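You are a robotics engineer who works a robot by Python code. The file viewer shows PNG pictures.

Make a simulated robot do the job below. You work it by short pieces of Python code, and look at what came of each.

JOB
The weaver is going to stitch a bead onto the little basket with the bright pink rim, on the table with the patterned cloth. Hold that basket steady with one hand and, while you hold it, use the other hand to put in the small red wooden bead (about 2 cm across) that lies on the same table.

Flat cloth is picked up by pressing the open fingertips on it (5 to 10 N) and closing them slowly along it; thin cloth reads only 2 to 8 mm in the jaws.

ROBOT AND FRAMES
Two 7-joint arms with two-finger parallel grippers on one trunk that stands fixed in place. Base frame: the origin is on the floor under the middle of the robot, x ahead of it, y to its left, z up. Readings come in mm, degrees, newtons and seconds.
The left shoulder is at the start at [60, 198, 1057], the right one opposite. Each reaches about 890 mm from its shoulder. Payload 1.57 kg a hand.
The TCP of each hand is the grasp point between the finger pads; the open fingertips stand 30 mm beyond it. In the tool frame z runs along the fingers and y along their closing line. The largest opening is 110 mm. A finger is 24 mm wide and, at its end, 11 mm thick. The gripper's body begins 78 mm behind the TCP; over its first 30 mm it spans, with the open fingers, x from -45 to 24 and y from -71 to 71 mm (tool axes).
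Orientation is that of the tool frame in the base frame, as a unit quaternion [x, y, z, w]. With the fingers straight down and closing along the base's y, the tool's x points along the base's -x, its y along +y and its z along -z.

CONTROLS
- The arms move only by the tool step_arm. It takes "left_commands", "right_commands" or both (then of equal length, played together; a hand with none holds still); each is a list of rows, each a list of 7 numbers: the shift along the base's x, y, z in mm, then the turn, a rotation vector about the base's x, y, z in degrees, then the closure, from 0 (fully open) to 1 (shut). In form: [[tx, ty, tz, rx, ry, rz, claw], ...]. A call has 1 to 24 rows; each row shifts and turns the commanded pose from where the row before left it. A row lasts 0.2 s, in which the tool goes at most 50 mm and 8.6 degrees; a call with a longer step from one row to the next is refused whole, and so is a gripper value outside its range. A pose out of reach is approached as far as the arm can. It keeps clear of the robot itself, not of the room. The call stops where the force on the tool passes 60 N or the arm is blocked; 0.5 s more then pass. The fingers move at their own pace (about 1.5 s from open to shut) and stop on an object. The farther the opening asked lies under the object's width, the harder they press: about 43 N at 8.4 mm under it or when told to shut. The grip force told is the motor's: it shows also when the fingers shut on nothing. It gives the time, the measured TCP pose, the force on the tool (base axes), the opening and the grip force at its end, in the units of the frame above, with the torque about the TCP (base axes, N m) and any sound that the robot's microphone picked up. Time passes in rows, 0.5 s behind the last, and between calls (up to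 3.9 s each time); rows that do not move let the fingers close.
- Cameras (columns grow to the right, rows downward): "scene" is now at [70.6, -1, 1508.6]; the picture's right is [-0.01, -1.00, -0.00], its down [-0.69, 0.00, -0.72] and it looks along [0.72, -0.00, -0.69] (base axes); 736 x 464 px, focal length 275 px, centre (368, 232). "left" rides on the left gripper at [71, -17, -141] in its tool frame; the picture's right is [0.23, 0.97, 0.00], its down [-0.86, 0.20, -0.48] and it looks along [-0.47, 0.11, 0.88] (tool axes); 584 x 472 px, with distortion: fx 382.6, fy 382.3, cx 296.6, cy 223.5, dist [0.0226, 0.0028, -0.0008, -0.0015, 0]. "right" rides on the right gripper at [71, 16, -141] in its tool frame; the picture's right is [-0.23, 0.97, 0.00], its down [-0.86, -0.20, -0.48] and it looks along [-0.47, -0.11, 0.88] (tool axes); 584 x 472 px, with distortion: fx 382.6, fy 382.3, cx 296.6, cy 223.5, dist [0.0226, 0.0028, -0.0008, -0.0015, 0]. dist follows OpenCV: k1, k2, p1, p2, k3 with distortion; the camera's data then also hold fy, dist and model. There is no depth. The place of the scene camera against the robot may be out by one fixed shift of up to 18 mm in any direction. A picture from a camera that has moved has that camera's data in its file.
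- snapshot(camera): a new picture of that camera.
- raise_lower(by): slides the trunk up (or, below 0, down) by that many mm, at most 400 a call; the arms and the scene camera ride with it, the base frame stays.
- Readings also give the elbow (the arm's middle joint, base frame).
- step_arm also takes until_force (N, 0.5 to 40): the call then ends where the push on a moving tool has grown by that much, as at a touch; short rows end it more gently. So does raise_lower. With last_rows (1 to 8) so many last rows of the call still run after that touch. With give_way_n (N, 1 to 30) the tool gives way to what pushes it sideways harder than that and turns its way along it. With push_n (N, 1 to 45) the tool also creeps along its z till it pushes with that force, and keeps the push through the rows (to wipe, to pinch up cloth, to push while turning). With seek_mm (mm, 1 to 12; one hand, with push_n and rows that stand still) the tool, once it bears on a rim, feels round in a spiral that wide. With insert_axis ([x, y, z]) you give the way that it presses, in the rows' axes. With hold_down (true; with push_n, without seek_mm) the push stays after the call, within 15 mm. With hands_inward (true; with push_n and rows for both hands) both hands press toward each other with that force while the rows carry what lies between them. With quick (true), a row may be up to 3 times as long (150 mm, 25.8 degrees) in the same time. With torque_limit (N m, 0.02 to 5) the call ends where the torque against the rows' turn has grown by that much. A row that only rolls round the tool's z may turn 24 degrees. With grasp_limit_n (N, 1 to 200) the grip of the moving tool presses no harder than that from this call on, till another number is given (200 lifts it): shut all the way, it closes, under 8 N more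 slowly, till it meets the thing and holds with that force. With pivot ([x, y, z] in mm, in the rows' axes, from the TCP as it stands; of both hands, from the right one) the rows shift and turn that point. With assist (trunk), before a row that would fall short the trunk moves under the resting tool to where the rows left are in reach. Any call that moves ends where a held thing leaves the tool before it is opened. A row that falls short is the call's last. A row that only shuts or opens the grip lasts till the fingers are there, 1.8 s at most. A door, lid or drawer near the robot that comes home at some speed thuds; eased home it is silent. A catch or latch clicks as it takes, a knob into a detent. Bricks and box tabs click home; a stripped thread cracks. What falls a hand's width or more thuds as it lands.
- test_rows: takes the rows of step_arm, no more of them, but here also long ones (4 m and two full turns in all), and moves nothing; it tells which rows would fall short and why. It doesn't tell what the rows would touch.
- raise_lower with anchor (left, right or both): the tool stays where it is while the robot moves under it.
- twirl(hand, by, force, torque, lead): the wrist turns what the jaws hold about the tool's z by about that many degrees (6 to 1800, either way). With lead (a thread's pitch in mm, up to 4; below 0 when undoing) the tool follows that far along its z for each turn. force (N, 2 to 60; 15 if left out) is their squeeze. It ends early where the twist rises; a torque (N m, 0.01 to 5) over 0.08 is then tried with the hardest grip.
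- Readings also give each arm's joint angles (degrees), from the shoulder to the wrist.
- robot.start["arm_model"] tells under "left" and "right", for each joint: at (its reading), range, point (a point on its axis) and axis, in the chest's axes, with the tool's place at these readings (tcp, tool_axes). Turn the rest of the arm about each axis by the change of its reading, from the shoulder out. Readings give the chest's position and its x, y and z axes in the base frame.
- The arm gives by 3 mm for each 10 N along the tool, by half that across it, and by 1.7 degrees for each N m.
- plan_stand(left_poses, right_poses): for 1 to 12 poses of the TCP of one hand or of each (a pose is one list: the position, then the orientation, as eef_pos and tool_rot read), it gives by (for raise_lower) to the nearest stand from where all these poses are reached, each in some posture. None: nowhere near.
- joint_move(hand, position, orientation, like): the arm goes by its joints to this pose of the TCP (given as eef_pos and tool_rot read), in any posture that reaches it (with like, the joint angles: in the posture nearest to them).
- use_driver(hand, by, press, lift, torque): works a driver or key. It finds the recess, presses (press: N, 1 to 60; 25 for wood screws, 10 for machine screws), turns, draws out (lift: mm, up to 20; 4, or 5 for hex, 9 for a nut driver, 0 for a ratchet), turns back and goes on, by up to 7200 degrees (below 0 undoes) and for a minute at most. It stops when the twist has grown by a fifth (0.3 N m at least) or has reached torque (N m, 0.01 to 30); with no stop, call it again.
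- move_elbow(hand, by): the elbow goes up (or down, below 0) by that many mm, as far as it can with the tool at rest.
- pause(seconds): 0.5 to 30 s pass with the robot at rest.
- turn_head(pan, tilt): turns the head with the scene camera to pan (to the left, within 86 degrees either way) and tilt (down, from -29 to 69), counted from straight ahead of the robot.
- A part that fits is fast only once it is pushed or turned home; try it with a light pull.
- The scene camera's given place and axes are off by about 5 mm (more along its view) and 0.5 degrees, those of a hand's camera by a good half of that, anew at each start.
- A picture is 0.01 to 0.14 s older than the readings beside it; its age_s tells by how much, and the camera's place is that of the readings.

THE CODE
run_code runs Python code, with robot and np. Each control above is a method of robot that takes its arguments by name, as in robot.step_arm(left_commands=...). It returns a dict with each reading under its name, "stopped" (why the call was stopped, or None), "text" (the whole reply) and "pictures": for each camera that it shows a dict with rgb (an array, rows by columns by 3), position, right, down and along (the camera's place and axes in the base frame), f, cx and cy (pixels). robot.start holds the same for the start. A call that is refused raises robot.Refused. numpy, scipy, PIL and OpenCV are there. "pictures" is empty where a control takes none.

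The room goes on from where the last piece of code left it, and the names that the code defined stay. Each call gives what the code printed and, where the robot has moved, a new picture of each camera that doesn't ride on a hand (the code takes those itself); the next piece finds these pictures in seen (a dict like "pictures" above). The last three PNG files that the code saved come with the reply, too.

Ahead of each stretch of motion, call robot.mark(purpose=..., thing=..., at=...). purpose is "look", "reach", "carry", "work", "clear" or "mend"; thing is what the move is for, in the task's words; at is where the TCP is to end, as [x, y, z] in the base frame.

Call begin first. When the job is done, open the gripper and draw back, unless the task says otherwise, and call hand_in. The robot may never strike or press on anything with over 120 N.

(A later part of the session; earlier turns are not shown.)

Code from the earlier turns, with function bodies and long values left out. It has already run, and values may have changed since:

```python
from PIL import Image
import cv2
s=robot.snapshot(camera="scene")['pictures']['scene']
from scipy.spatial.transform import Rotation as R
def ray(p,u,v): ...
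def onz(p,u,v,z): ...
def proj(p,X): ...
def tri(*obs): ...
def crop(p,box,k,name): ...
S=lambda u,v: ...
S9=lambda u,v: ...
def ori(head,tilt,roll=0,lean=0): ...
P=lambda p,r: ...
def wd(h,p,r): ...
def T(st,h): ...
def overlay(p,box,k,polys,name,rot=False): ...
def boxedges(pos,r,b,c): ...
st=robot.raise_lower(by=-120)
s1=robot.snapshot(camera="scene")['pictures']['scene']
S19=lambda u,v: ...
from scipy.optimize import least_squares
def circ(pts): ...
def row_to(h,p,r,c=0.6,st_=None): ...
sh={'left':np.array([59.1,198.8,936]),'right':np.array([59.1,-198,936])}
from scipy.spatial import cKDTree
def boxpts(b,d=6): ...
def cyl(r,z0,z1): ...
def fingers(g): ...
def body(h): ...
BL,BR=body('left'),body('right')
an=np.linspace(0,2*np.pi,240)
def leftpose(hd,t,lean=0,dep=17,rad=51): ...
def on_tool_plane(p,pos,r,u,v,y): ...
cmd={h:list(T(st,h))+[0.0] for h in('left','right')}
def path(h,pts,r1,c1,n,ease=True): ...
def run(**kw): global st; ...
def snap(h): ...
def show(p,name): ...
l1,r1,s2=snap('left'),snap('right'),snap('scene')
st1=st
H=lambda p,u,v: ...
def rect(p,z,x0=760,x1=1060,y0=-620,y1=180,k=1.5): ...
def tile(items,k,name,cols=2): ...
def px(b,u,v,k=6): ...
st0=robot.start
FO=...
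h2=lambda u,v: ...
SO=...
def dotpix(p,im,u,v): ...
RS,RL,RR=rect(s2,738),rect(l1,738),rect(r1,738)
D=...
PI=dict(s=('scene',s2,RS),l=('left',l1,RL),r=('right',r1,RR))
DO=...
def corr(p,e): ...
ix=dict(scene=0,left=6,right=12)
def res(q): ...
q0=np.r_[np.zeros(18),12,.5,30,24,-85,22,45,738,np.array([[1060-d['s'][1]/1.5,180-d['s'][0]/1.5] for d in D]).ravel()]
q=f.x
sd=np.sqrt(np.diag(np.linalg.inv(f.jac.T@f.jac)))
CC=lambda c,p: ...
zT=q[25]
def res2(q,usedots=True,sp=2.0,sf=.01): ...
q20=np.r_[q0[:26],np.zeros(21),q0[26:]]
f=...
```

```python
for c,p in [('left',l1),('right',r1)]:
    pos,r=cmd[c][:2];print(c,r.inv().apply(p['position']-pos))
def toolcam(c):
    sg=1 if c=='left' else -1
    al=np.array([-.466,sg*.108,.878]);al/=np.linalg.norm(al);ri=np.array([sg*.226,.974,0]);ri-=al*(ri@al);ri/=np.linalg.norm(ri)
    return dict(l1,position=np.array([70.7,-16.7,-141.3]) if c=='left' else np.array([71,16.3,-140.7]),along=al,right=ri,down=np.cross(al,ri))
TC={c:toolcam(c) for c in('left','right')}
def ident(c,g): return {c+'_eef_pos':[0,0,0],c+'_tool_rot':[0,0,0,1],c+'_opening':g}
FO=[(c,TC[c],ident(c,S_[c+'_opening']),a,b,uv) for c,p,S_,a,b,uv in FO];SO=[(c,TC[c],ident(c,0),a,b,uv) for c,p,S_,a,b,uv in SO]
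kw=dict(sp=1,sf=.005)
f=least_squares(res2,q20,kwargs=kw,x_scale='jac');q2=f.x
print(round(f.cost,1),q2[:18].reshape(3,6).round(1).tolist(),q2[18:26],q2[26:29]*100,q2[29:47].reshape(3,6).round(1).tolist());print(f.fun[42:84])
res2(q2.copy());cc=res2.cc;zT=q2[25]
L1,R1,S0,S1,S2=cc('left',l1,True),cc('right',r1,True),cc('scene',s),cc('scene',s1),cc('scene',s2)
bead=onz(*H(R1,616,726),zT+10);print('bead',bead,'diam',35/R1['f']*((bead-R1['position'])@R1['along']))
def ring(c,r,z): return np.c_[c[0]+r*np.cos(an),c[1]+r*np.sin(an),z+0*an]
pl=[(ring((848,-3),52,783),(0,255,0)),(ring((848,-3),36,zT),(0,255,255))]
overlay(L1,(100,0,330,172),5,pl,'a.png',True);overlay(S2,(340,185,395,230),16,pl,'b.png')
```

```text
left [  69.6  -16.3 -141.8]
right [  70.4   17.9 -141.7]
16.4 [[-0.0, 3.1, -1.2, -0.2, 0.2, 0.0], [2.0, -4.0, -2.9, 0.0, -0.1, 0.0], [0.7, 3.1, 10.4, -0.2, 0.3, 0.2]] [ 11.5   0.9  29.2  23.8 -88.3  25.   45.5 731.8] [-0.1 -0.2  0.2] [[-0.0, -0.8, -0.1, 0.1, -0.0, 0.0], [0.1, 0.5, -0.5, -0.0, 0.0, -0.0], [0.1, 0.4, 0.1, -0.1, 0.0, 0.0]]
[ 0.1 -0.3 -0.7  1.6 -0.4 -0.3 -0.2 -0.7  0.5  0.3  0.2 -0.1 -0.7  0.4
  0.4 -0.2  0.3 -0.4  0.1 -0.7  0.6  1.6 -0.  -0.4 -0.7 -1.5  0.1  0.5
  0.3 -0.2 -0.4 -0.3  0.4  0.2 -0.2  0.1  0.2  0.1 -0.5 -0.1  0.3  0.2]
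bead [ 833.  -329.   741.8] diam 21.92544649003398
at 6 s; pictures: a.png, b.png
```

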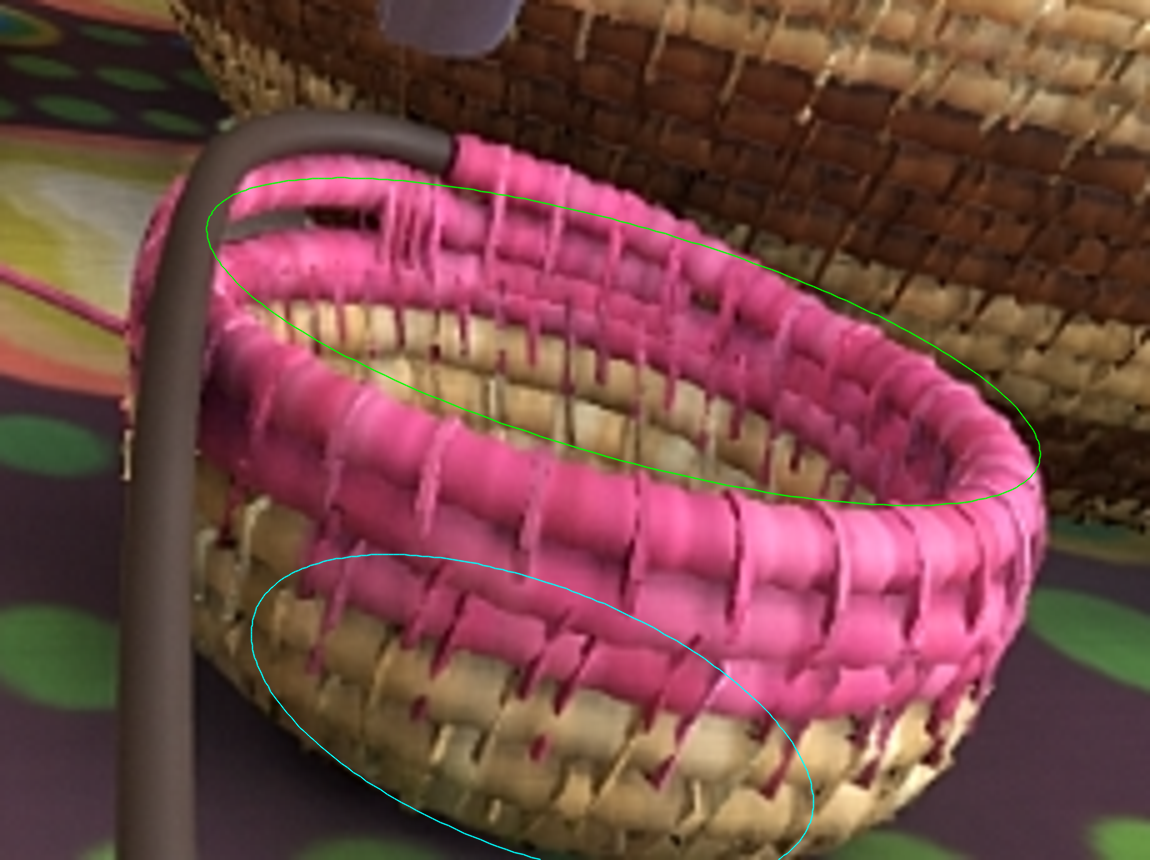

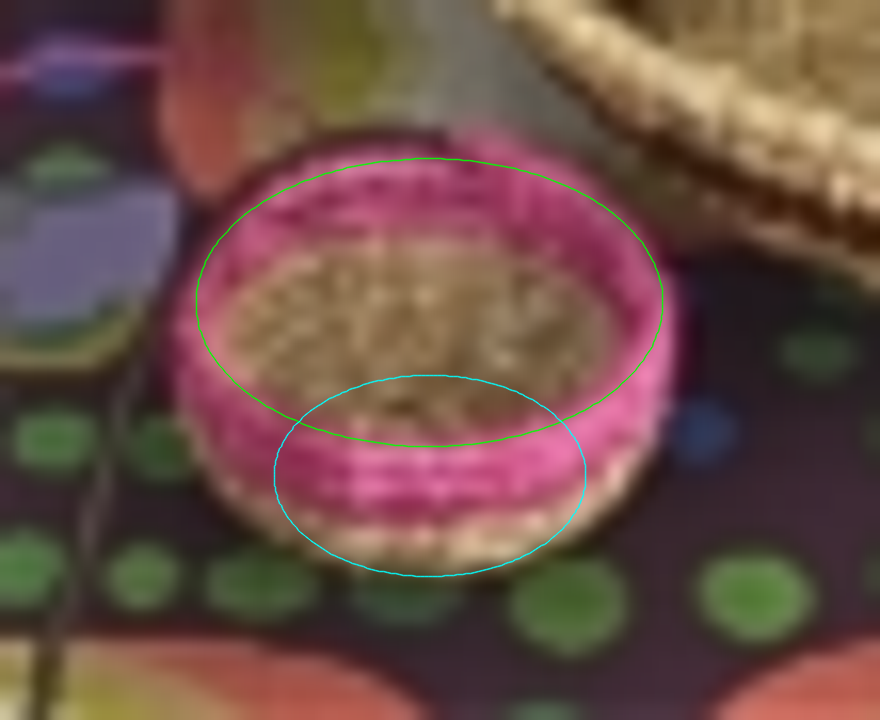

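```python
def dense(pts,n=40):
    pts=np.array(pts,float);return np.vstack([np.linspace(a,b,n) for a,b in zip(pts[:-1],pts[1:])])
cur=dense([(571,943),(571,820),(574,760),(582,710),(596,670),(615,656),(640,652),(688,661)])
S16=lambda u,v:(S2,340+(u+.5)/16-.5,185+(v+.5)/16-.5)
for uv in [(45,660),(70,600),(100,490),(125,380),(160,290),(300,150),(450,135)]:
    b=min((tri(S16(*uv),H(L1,*c)) for c in cur),key=lambda t:t[1][0]);print(uv,b,np.hypot(b[0][0]-848,b[0][1]+2).round(1))
# bowl rim: centre line of the top coil
obs=[H(L1,*c) for c in [(537,478),(600,494),(670,513),(800,548),(900,572),(1000,597),(1100,623),(1160,640)]]+[H(R1,*c) for c in [(5,622),(100,592),(200,564),(300,530),(450,475),(520,437),(570,398)]]
obs+=[(S1,*S19(*c)[1:]) for c in [(290,40),(350,120),(450,185),(600,235),(805,252),(950,232),(1080,185),(1170,115),(1203,40)]]+[(S0,*S(*c)[1:]) for c in [(348,193),(400,160),(480,149),(570,161),(657,203)]]
def rb(c):
    return [np.hypot(*(onz(*o,c[2])[:2]-c[:2]))-c[3] if False else np.linalg.norm(np.cross(np.c_[c[0]+c[3]*np.cos(a2),c[1]+c[3]*np.sin(a2),c[2]+0*a2]-ray(*o)[0],ray(*o)[1]),axis=1).min() for o in obs]
a2=np.linspace(0,2*np.pi,3000)
fb=least_squares(rb,[1030,-178,825,205],diff_step=1e-3);print(fb.x,fb.fun)
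B=fb.x
pl=[(ring(B,B[3],B[2]),(0,255,0)),(ring((848,-2),52,776),(0,255,255))]
overlay(L1,(0,0,584,300),2,pl,'a.png',True);overlay(S2,(340,130,480,230),8,pl,'b.png');overlay(R1,(0,0,584,330),2,pl,'c.png',True)
```

```text
(45, 660) (array([769.3,  81.7, 757.1]), [8.6, 8.6]) 114.9
(70, 600) (array([786.1,  76.1, 752. ]), [2.9, 2.9]) 99.6
(100, 490) (array([809.4,  69.6, 759.8]), [0.0, 0.0]) 81.4
(125, 380) (array([829.3,  64.3, 774.7]), [0.0, 0.0]) 68.9
(160, 290) (array([846.3,  56.7, 786.5]), [0.0, 0.0]) 58.7
(300, 150) (array([901.3,  26.2, 783.8]), [0.7, 0.7]) 60.3
(450, 135) (array([983.5,  -8.8, 729.6]), [0.0, 0.0]) 135.7
[1025.1 -175.3  826.   201. ] [15.  10.4  4.8  3.7  5.6  6.6  6.6  6.5  0.5  1.3  0.5  0.3  2.   2.1
  2.1  4.4  1.2  0.9  1.8  1.2  0.   0.6  0.5  2.4  0.2  4.5  1.   2.
  4.1]
at 6 s; pictures: a.png, b.png, c.png
```

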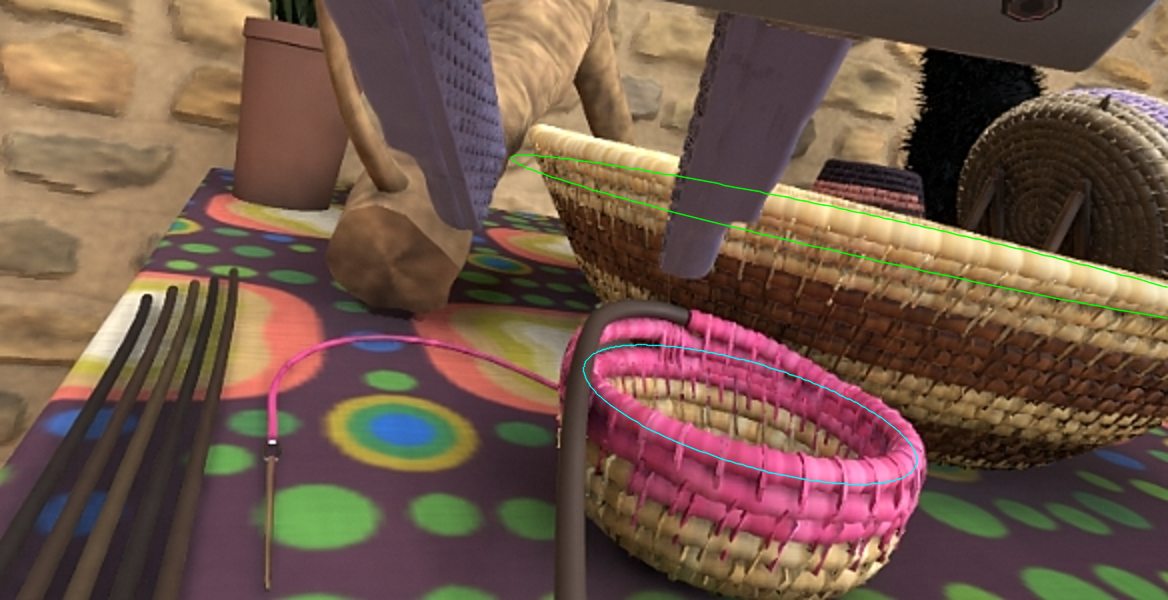

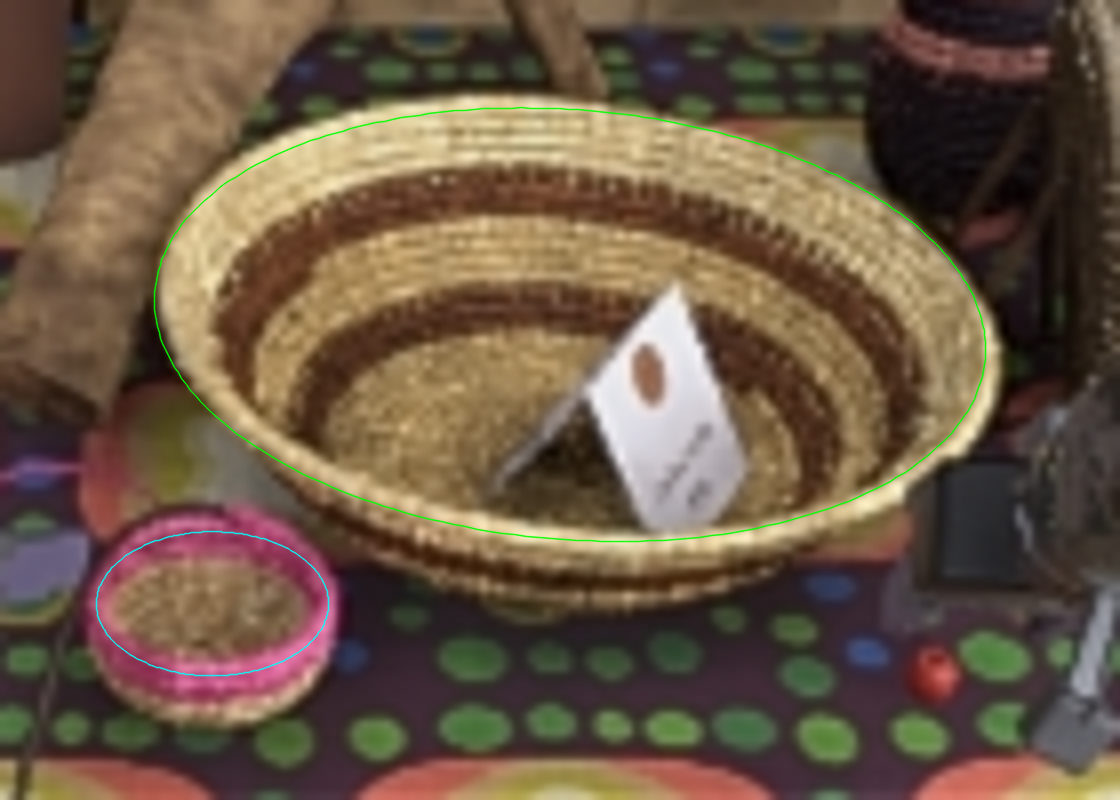

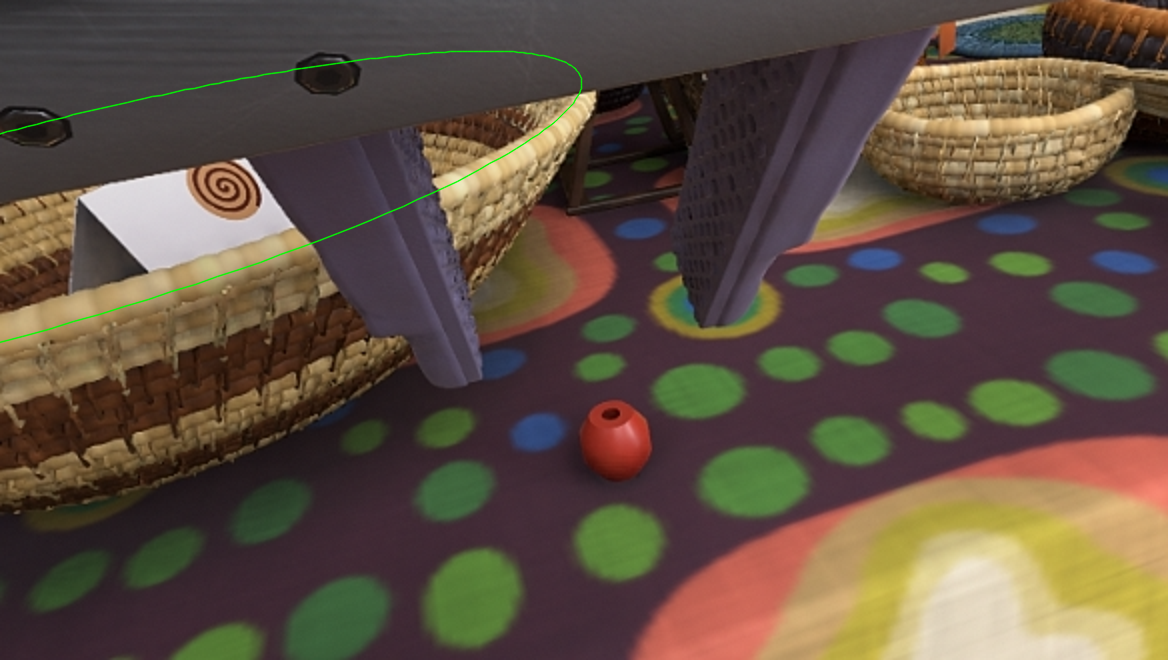

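```python
C=np.array([848,-2,778.])
def fingers(g):
    o=[]
    for sg in(1,-1):
        for th,z0,z1 in[(11,8,30),(16,-78,8)]: o.append(boxpts([(-12,12),tuple(sorted((sg*g/2,sg*(g/2+th)))),(z0,z1)],3))
    return np.vstack(o)
def leftpose(hd,t,d=17,rad=50):
    r=ori(hd,t);M=r.as_matrix();a=np.radians(hd);tt=np.tan(np.radians(t))
    fw=np.array([np.cos(a),np.sin(a),0]);corner=C+rad*M[:,1]+fw*(d*tt-d/tt)/2-[0,0,d]
    return corner-12*M[:,0]-30*M[:,2],r
a2=np.linspace(0,2*np.pi,500)
rg=lambda c,r,z,a=a2:np.c_[c[0]+r*np.cos(a),c[1]+r*np.sin(a),z+0*a]
bowl=np.vstack([rg(B,r,z) for r,z in [(204,839),(209,832),(208,822),(200,808),(188,790),(172,770),(145,745)]]);tb=cKDTree(bowl)
prof=dense([(52,776),(51,768),(49.5,760),(46,752),(42,744),(35,736),(0,736)],5)
ts=cKDTree(np.vstack([rg(C,r,z,a2[::4]) for r,z in prof]))
pL,rL=leftpose(-26,58);print(pL,wd('left',pL,rL))
tL=cKDTree(pL+rL.apply(np.vstack([BL,fingers(12)])));tLb=cKDTree(pL+rL.apply(BL))
print('left to bowl',tb.query(pL+rL.apply(np.vstack([BL,fingers(40)])))[0].min())
bt=np.array([6,0,24.]);FR=fingers(30)
def ev(v):
    r=ori(*v[:3]);p=np.array([C[0]+v[3],C[1]+v[4],v[5]])-r.apply(bt);F=p+r.apply(FR);Q=np.vstack([p+r.apply(BR),F])
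    return p,r,wd('right',p,r),tL.query(Q,distance_upper_bound=50)[0].min(),tb.query(Q,distance_upper_bound=50)[0].min(),ts.query(F,distance_upper_bound=50)[0].min()-4
from scipy.optimize import minimize
def cost(v):
    p,r,w,a,b,c=ev(v);w=np.linalg.norm(p-243*r.as_matrix()[:,2]-sh['right'])
    return v[5]-750+5*max(0,w-628)+5*max(0,18-a)+5*max(0,14-b)+6*max(0,5-c)+.02*abs(v[2])
for ro in(0,-30,-60,-88,40,80):
    v0=np.array([25,50,ro,-3,-10,775.])
    m=minimize(cost,v0,method='Nelder-Mead',options=dict(initial_simplex=np.vstack([v0,v0+np.diag([5,4,12,6,6,-6])]),maxfev=500))
    print(m.x,round(m.fun,1),np.array(ev(m.x)[2:]))
```

```text
[860.2  47.7 787.1] 619
left to bowl 44.144812064806935
[ 33.1  55.1 -10.   -4.4 -15.  775.7] 25.9 [607.  18.  14.   5.]
[ 32.2  50.4  -9.5  -7.5 -17.  775.4] 25.6 [614.   18.2  14.    5. ]
[ 24.5  50.8 -53.    3.1 -10.3 781.9] 37.5 [613.   18.   14.    4.2]
[ -12.9   45.     0.6 -219.8 -307.9  255.2] -494.8 [628.  inf  inf  inf]
[  75.3   -8.6  -79.8 -766.9 -341.2   53.4] -695.0 [628.  inf  inf  inf]
[ 33.3  42.6  84.3 -20.7 -15.3 737.3] -0.5 [625.   27.4  19.2   3.2]
at 6 s; pictures: none, as the robot has not moved
```

```python
from scipy.optimize import differential_evolution
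FR=fingers(28)[::2]
for rb_ in [(-15,15),(-50,-15),(-100,-50),(15,50),(50,100)]:
    m=differential_evolution(cost,[(5,50),(40,65),rb_,(-25,25),(-28,10),(750,795)],maxiter=30,popsize=8,seed=0,polish=False)
    print(m.x,round(m.fun,1),np.array(ev(m.x)[2:]))
```

```text
[ 36.5  50.5  -6.   -7.  -11.4 773.5] 23.6 [623.   18.2  14.4   5.5]
[ 33.8  50.8 -17.   -3.6 -12.4 775.3] 25.6 [620.   18.1  14.6   5.2]
[ 25.5  49.7 -52.6   2.4 -11.4 782.1] 33.1 [616.   19.3  14.    5.3]
[ 40.9  48.8  15.3 -17.4  -7.  780.1] 31.1 [627.   17.9  20.    5. ]
[ 19.2  41.9  68.  -24.8 -28.  750.1] 15.2 [609.   21.1  41.2   2.7]
at 6 s; pictures: none, as the robot has not moved
```

```python
rl,X,_=path('left',[[836,61,821],pL],rL,1-36/110,9)
print(robot.test_rows(left_commands=rl)['text'])
robot.mark(purpose="reach",thing="little basket with the bright pink rim",at=pL.tolist())
run(left_commands=rl)
l2=snap('left');s3=snap('scene')
overlay(cc('left',l2),(0,0,584,330),2,[(ring((848,-2),52,776),(0,255,255))],'left.png',True);crop(s3,(320,170,420,250),10,'a.png')
```

```text
every row is in reach
None
time: 8.0
left_eef_pos: [858.3, 45.9, 786.2]
left_tool_rot: [0.197, 0.851, -0.111, 0.474]
left_force: [0.2, -0.6, 0.0]
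left_torque: [-0.03, 0.03, 0.0]
left_opening: 36.5
left_grip_force: 0.0
left_joint angles: [2.0, 68.7, 15.1, 49.6, -7.9, 11.8, -31.9]
left_elbow: [363.6, 225.5, 1008.7]
right_eef_pos: [771.9, -317.1, 836.2]
right_tool_rot: [0.041, 0.936, -0.014, 0.348]
right_force: [-0.7, 0.0, -0.1]
right_torque: [-0.01, -0.04, -0.01]
right_opening: 47.6
right_grip_force: 0.2
right_joint angles: [-3.1, 42.2, -16.8, 70.9, -8.2, 24.2, -1.5]
right_elbow: [292.3, -266.9, 1131.3]
left joints allow a turn about the tool's z of: [170.0, -250.0]
trunk travel left (down, up): [-385.0, 205.0]
chest position: [3.1, -0.4, 936.7]
chest axes: [[1.0, 0.0, -0.0029], [0.0, 1.0, 0.0004], [0.0029, -0.0004, 1.0]]
head pan, tilt: [-0.3, 43.5]
at 8 s; pictures: scene, left.png, a.png
```

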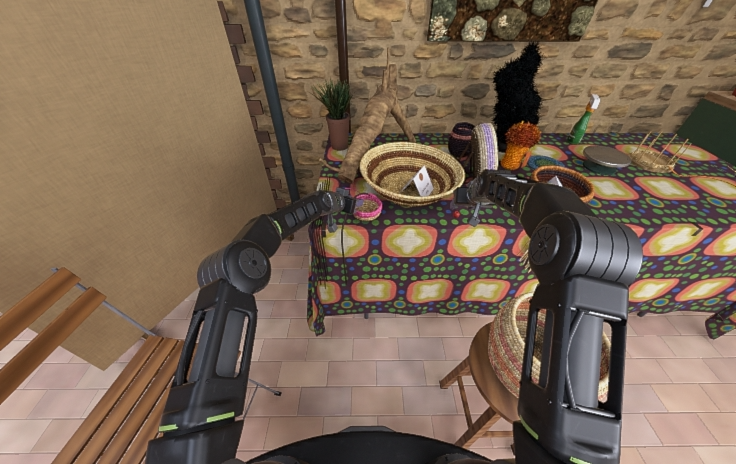

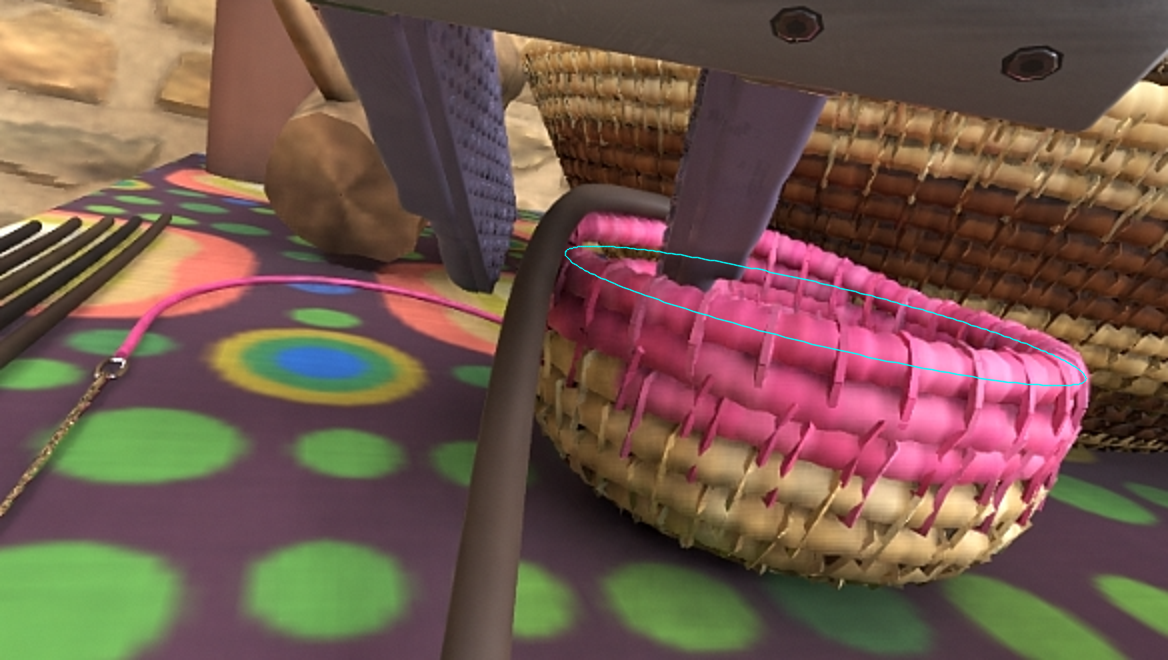

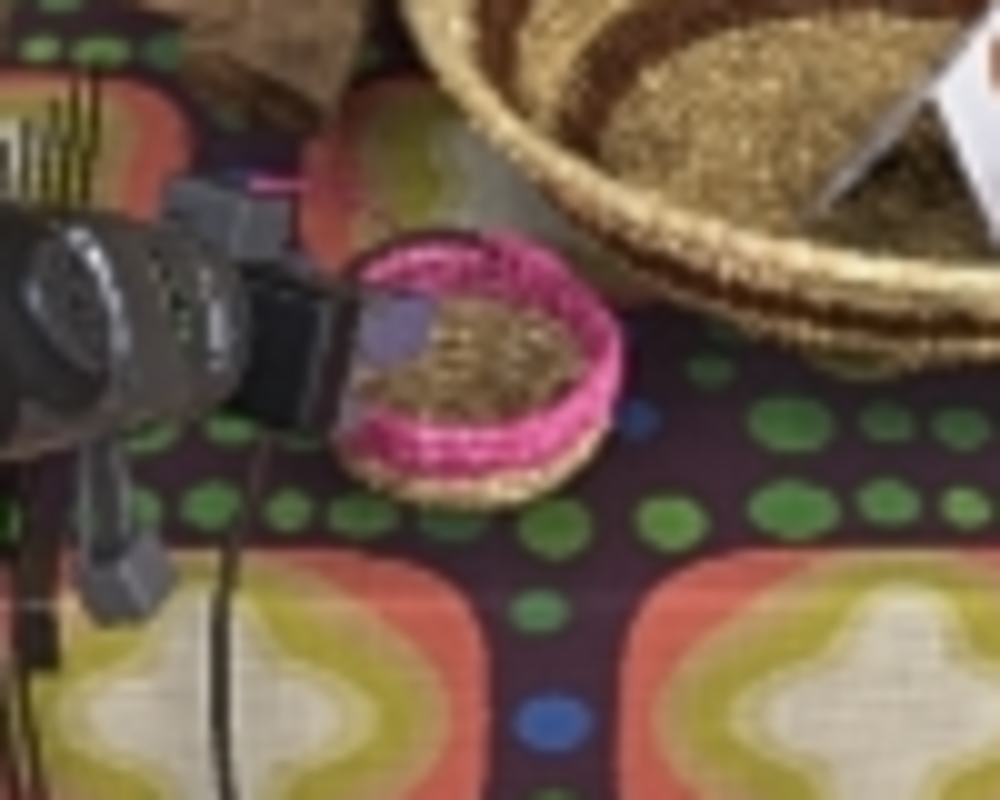

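```python
robot.mark(purpose="work",thing="little basket with the bright pink rim: hold it steady",at=(pL+[1.2,2.2,0]).tolist())
run(left_commands=[[1.2,2.2,0,0,0,0,.75],[0,0,0,0,0,0,1],[0,0,0,0,0,0,1],[0,0,0,0,0,0,1]],grasp_limit_n=7)
l3=snap('left');s3=snap('scene')
overlay(cc('left',l3),(0,0,584,330),2,[(ring((848,-2),52,776),(0,255,255))],'left.png',True);crop(s3,(320,170,420,250),10,'a.png')
```

```text
None
time: 10.9
left_eef_pos: [861.5, 50.4, 787.1]
left_tool_rot: [0.198, 0.852, -0.109, 0.473]
left_force: [-0.3, -1.2, -0.1]
left_mean force: [-0.11, 0.1, -0.04]
left_torque: [0.0, 0.0, -0.02]
left_opening: 11.9
left_grip_force: 8.3
left_joint angles: [1.9, 69.1, 15.0, 48.3, -8.0, 12.8, -32.1]
left_elbow: [360.1, 228.7, 1009.4]
right_eef_pos: [772.0, -317.0, 836.2]
right_tool_rot: [0.041, 0.936, -0.014, 0.348]
right_force: [0.0, 0.0, -0.1]
right_mean force: [-0.11, -0.23, 0.18]
right_torque: [0.0, -0.01, 0.01]
right_opening: 47.6
right_grip_force: 0.1
right_joint angles: [-3.1, 42.2, -16.8, 70.9, -8.2, 24.2, -1.5]
right_elbow: [292.3, -266.9, 1131.3]
left joints allow a turn about the tool's z of: [170.0, -250.0]
trunk travel left (down, up): [-385.0, 205.0]
chest position: [3.1, -0.4, 936.7]
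chest axes: [[1.0, 0.0, -0.0029], [0.0, 1.0, 0.0004], [0.0029, -0.0004, 1.0]]
head pan, tilt: [-0.3, 43.5]
at 11 s; pictures: scene, left.png, a.png
```

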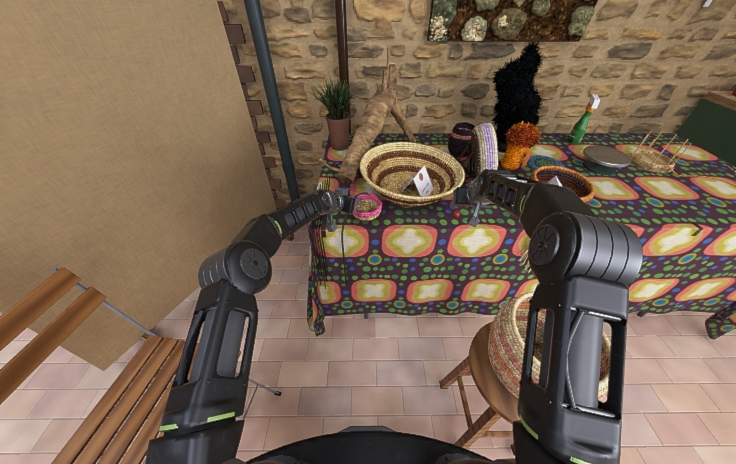

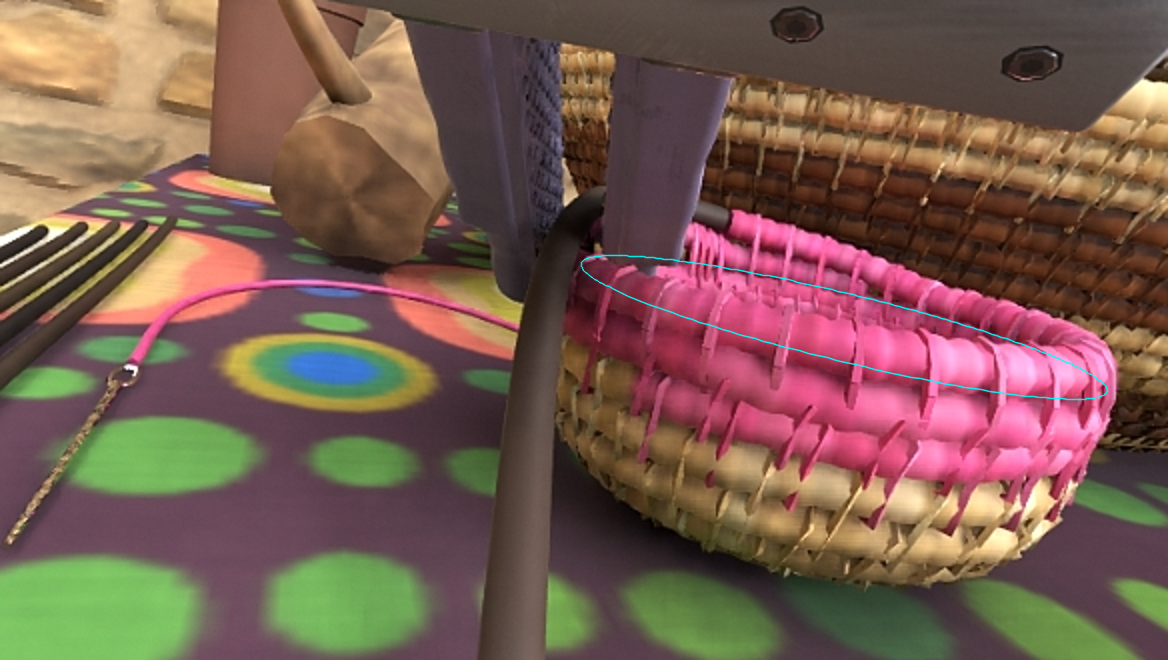

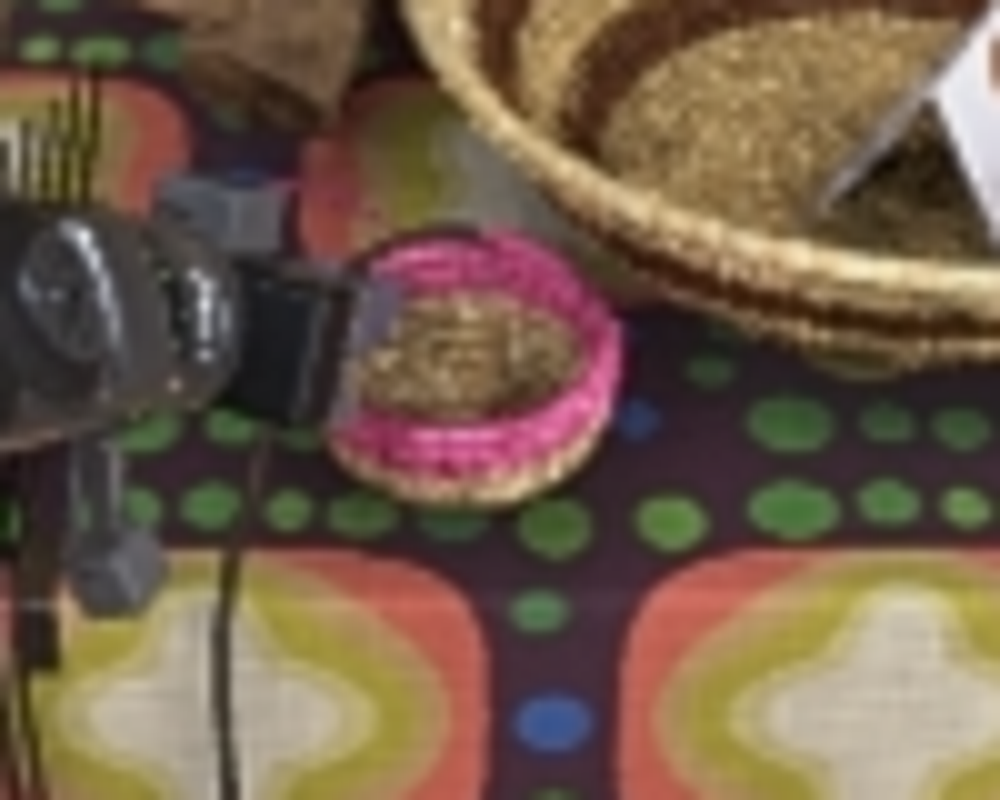

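```python
rB=ori(5,41);bead=np.array([832.5,-329,742.5]);pB=bead-rB.apply(bt)
print(pB,wd('right',pB,rB),'bowl',tb.query(pB+rB.apply(np.vstack([BR,fingers(46)])))[0].min(),'corner z',(pB+rB.apply([12,0,30]))[2])
near=pB+[-12,-1,18]
rr,X,Rs=path('right',near,rB,1-44/110,8)
print([round(tb.query(X[i]+Rs[i].apply(np.vstack([BR,fingers(46)])))[0].min()) for i in range(len(X))])
print(robot.test_rows(right_commands=rr)['text'])
robot.mark(purpose="reach",thing="small red wooden bead",at=pB.tolist())
run(right_commands=rr)
r2=snap('right');st2=st;R2=cc('right',r2)
sph=lambda c,p,r=11:c+r*(np.outer(np.cos(an),p['right'])+np.outer(np.sin(an),p['down']))
overlay(R2,(0,0,584,472),2,[(sph(bead,R2),(0,255,255))]+[(ring(xy,3,zT),(255,255,255)) for xy in q2[47:].reshape(-1,2)[6:]],'right.png',True)
```

```text
[ 821.3 -330.   764.5] 621 bowl 42.404163765326885 corner z 734.0353883447203
[40, 39, 37, 37, 38, 39, 41, 42, 42]
every row is in reach
None
time: 13.1
left_eef_pos: [860.2, 49.7, 786.4]
left_tool_rot: [0.199, 0.852, -0.11, 0.472]
left_force: [-0.2, 0.1, 0.3]
left_torque: [0.02, 0.01, -0.01]
left_opening: 11.9
left_grip_force: 8.3
left_joint angles: [2.0, 68.9, 14.9, 48.8, -8.0, 12.6, -32.0]
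left_elbow: [358.6, 223.9, 1010.3]
right_eef_pos: [808.2, -330.1, 784.0]
right_tool_rot: [-0.042, 0.936, 0.017, 0.35]
right_force: [0.3, 0.3, 0.6]
right_torque: [-0.01, -0.03, 0.04]
right_opening: 44.6
right_grip_force: 0.1
right_joint angles: [11.1, 54.2, -1.9, 54.0, -4.7, 28.8, -20.9]
right_elbow: [328.5, -300.2, 1059.3]
right joints allow a turn about the tool's z of: [220.0, -170.0]
trunk travel left (down, up): [-385.0, 205.0]
chest position: [3.2, -0.5, 936.7]
chest axes: [[1.0, 0.0, -0.003], [0.0, 1.0, 0.0005], [0.003, -0.0005, 1.0]]
head pan, tilt: [-0.3, 43.5]
at 13 s; pictures: scene, right.png
```

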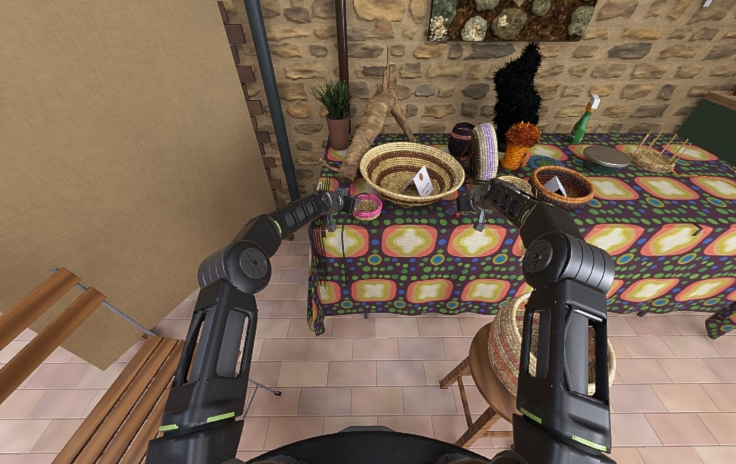

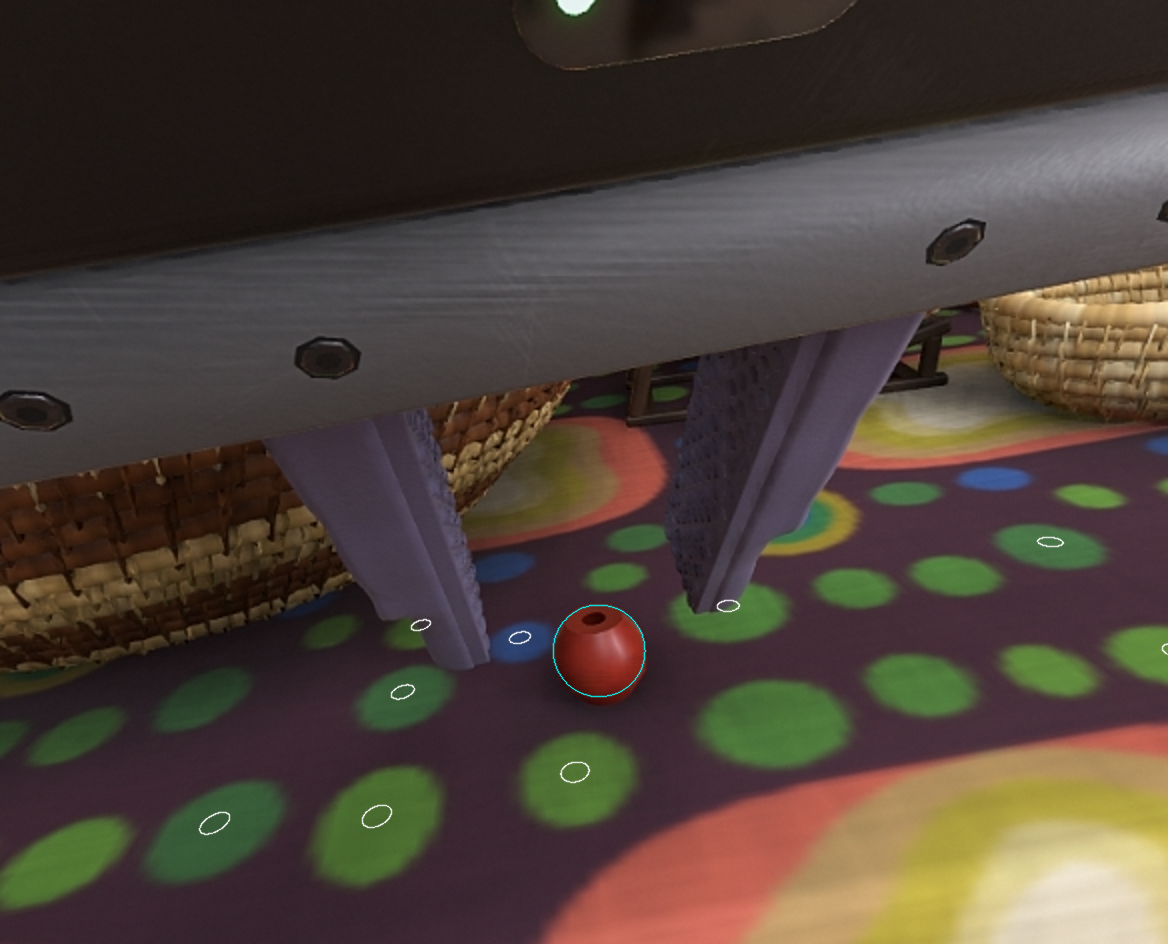

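```python
rr,_,_=path('right',pB+[0,0,-0.7],rB,1-40/110,4)
rr+=[[0,0,0,0,0,0,1-40/110],[0,0,0,0,0,0,1],[0,0,0,0,0,0,1],[0,0,0,0,0,0,1]]
run(right_commands=rr,grasp_limit_n=7)
r3=snap('right');show(r3,'right.png')
```

```text
None
time: 16.3
left_eef_pos: [860.2, 49.7, 786.4]
left_tool_rot: [0.199, 0.852, -0.11, 0.472]
left_force: [0.3, -1.3, 0.4]
left_mean force: [-0.06, -0.24, -0.13]
left_torque: [0.05, 0.0, -0.02]
left_opening: 12.0
left_grip_force: 8.5
left_joint angles: [2.0, 68.9, 14.9, 48.8, -8.0, 12.6, -32.0]
left_elbow: [358.6, 223.9, 1010.3]
right_eef_pos: [821.2, -328.1, 766.0]
right_tool_rot: [-0.042, 0.936, 0.015, 0.35]
right_force: [1.2, -1.4, 1.1]
right_mean force: [0.07, -0.04, 0.3]
right_torque: [-0.01, 0.0, 0.03]
right_opening: 20.9
right_grip_force: 8.6
right_joint angles: [11.4, 59.1, -1.8, 47.9, -4.7, 30.0, -21.2]
right_elbow: [336.2, -299.5, 1036.3]
right joints allow a turn about the tool's z of: [220.0, -170.0]
trunk travel left (down, up): [-385.0, 205.0]
chest position: [3.2, -0.4, 936.7]
chest axes: [[1.0, 0.0, -0.003], [0.0, 1.0, 0.0005], [0.003, -0.0005, 1.0]]
head pan, tilt: [-0.3, 43.5]
at 16 s; pictures: scene, right.png
```

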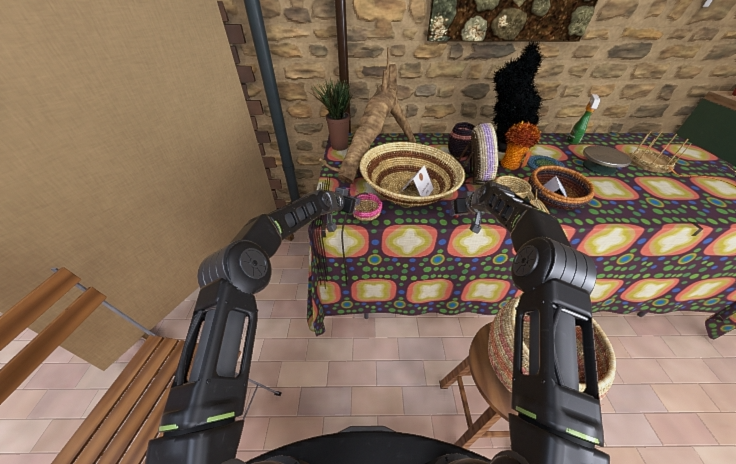

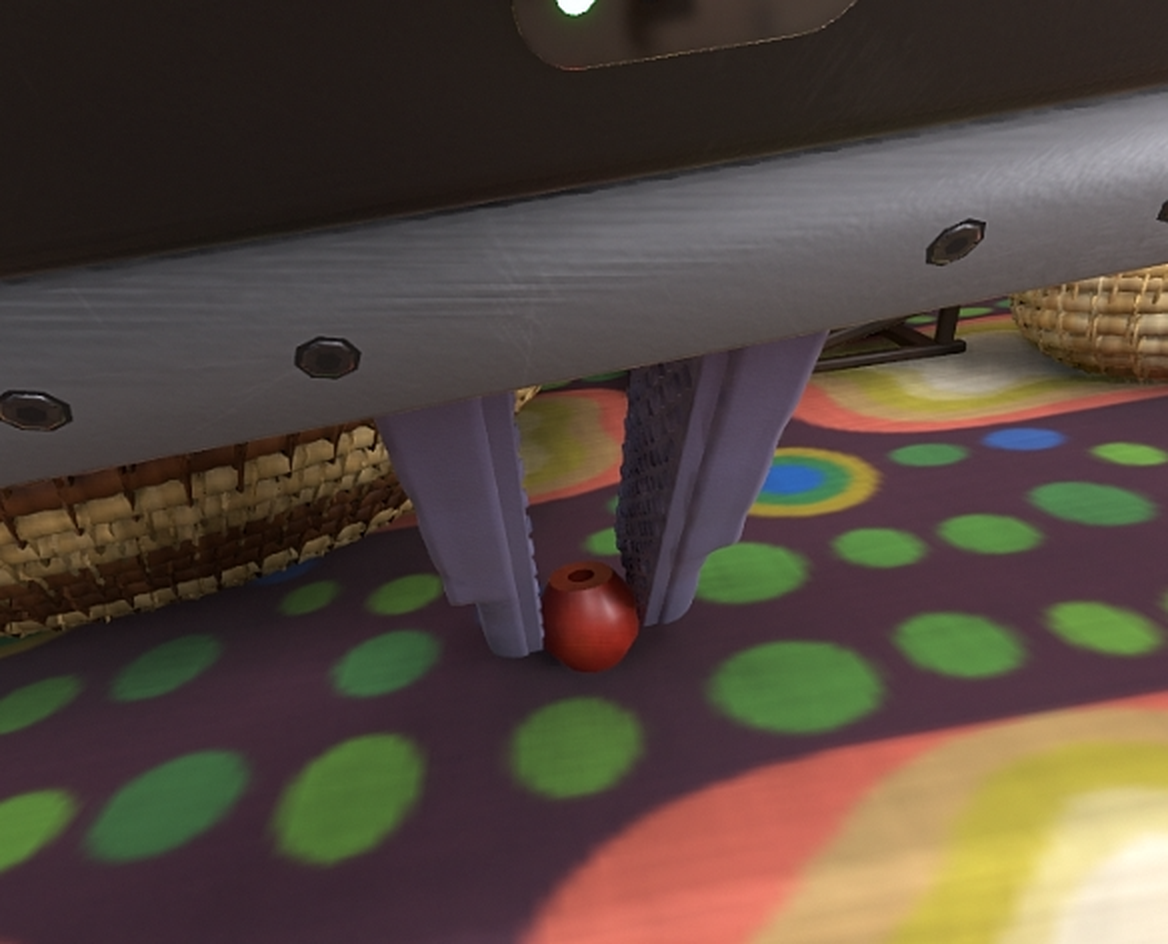

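```python
o,d=ray(*H(cc('right',TC['right']),587,617));bt_m=o-d*o[1]/d[1];print('bead in tool by ray',bt_m,'by place',T(st,'right')[1].inv().apply(bead-T(st,'right')[0]), 'at z=24',o+d*(24-o[2])/d[2])
pLm,rLm=T(st,'left');tL=cKDTree(pLm+rLm.apply(np.vstack([BL,fingers(13)])));tLb=cKDTree(pLm+rLm.apply(BL))
FR=fingers(28)
for v in [(35,50,0,-7,-12,774),(36,50,0,-8,-11,772),(36,49,0,-8,-9,770),(36,49,-5,-7,-8,768),(37,49,0,-9,-7,769),(35,49,-10,-6,-9,771)]:
    e=ev(v);print(v,e[0],np.array(e[2:]),'bodies',tLb.query(e[0]+e[1].apply(np.vstack([BR,FR])))[0].min().round(1))
pD,rD=ev((36,49,-5,-7,-9,770))[:2]
hov=pD+[-22,-12,45]
rr,X,Rs=path('right',[[795,-318,805],[760,-240,842],[757,-130,852],hov],rD,1,16)
print([ (round(tb.query(X[i]+Rs[i].apply(np.vstack([BR,FR])))[0].min()),round(tL.query(X[i]+Rs[i].apply(np.vstack([BR,FR])))[0].min())) for i in range(len(X))])
print(X, np.linalg.norm(np.diff(X,axis=0),axis=1))
print([ (round(tb.query(x+rD.apply(np.vstack([BR,FR])))[0].min()),round(tL.query(x+rD.apply(np.vstack([BR,FR])))[0].min()),round(ts.query(x+rD.apply(FR))[0].min()-4)) for x in np.linspace(hov,pD,6)])
print(robot.test_rows(right_commands=rr+[[*map(float,(pD-hov)/4),0,0,0,1]]*4)['text'])
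```

```text
bead in tool by ray [ 6.7 -0.  29.9] by place [ 7.  -1.9 25.1] at z=24 [ 8.8  0.6 24. ]
(35, 50, 0, -7, -12, 774) [829.1 -22.3 794. ] [622.   16.7  16.    3.1] bodies 16.7
(36, 50, 0, -8, -11, 772) [828.2 -21.5 792. ] [622.   16.7  15.6   2.7] bodies 17.7
(36, 49, 0, -8, -9, 770) [828.5 -19.3 790.3] [625.   14.5  15.3   3.4] bodies 14.5
(36, 49, -5, -7, -8, 768) [829.2 -17.9 788.3] [626.   14.   14.1   3.3] bodies 14.0
(37, 49, 0, -9, -7, 769) [827.7 -17.5 789.3] [626.   13.8  14.9   4.1] bodies 14.1
(35, 49, -10, -6, -9, 771) [829.7 -18.3 791.2] [625.   14.6  14.8   4.1] bodies 14.6
[(42, 287), (47, 285), (44, 284), (40, 281), (37, 274), (34, 260), (36, 242), (32, 217), (29, 184), (28, 153), (26, 123), (23, 95), (20, 71), (18, 53), (18, 38), (19, 29), (21, 24)]
[[ 821.3 -330.   763.8]
 [ 816.6 -328.8  771.6]
 [ 808.8 -326.4  784.1]
 [ 798.9 -321.1  799.5]
 [ 787.7 -309.6  814.6]
 [ 776.4 -289.7  827.2]
 [ 766.2 -262.6  836.7]
 [ 758.1 -231.4  843.7]
 [ 752.9 -199.4  848.8]
 [ 751.8 -168.1  851.7]
 [ 755.1 -138.4  852.3]
 [ 762.8 -111.5  850.6]
 [ 773.3  -87.8  847.3]
 [ 784.4  -67.4  843.5]
 [ 794.5  -50.8  839.9]
 [ 802.4  -38.4  837. ]
 [ 807.2  -30.9  835.3]] [ 9.2 14.9 19.  22.1 26.1 30.5 33.  32.8 31.5 29.8 28.  26.2 23.5 19.8
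 14.9  9.1]
[(21, 24, 26), (18, 26, 19), (17, 27, 16), (16, 23, 13), (17, 19, 7), (14, 15, 4)]
every row is in reach
at 16 s; pictures: scene
```

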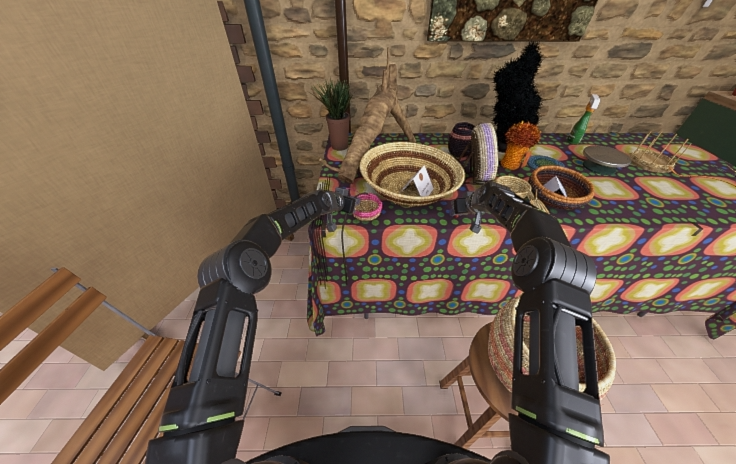

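```python
hov=np.array([808,-34,836.])
rr,X,Rs=path('right',[[797,-318,806],[764,-240,850],[760,-130,860],hov],rD,1,16)
print(min(tb.query(X[i]+Rs[i].apply(np.vstack([BR,FR])))[0].min() for i in range(len(X))))
robot.mark(purpose="carry",thing="small red wooden bead",at=pD.tolist())
run(right_commands=rr)
r4,l4,s4=snap('right'),snap('left'),snap('scene')
pl=[(ring((848,-2),52,776),(0,255,255))]
overlay(cc('right',r4),(0,0,584,472),2,pl+[(ring(B,B[3],B[2]),(0,255,0))],'right.png',True);overlay(cc('left',l4),(0,0,584,472),2,pl,'left.png',True);crop(s4,(310,155,430,250),9,'a.png')
```

```text
15.551681834420895
None
time: 20.1
left_eef_pos: [860.3, 50.1, 786.2]
left_tool_rot: [0.198, 0.852, -0.11, 0.473]
left_force: [-0.2, 0.9, 0.3]
left_torque: [0.06, 0.03, -0.01]
left_opening: 12.0
left_grip_force: 8.8
left_joint angles: [2.0, 68.9, 15.0, 48.7, -8.0, 12.6, -32.0]
left_elbow: [358.6, 223.9, 1010.3]
right_eef_pos: [807.1, -31.9, 836.7]
right_tool_rot: [-0.319, 0.852, 0.11, 0.4]
right_force: [-0.2, -0.7, -0.1]
right_torque: [0.02, -0.04, -0.03]
right_opening: 20.9
right_grip_force: 8.7
right_joint angles: [-0.1, 58.1, 14.9, 55.6, -8.2, 28.0, -38.8]
right_elbow: [340.0, -235.9, 1063.8]
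right joints allow a turn about the tool's z of: [240.0, -150.0]
trunk travel left (down, up): [-385.0, 205.0]
chest position: [3.3, 0.0, 936.7]
chest axes: [[1.0, 0.0, -0.0031], [0.0, 1.0, 0.0], [0.0031, 0.0, 1.0]]
head pan, tilt: [-0.3, 43.5]
at 20 s; pictures: scene, right.png, left.png, a.png
```

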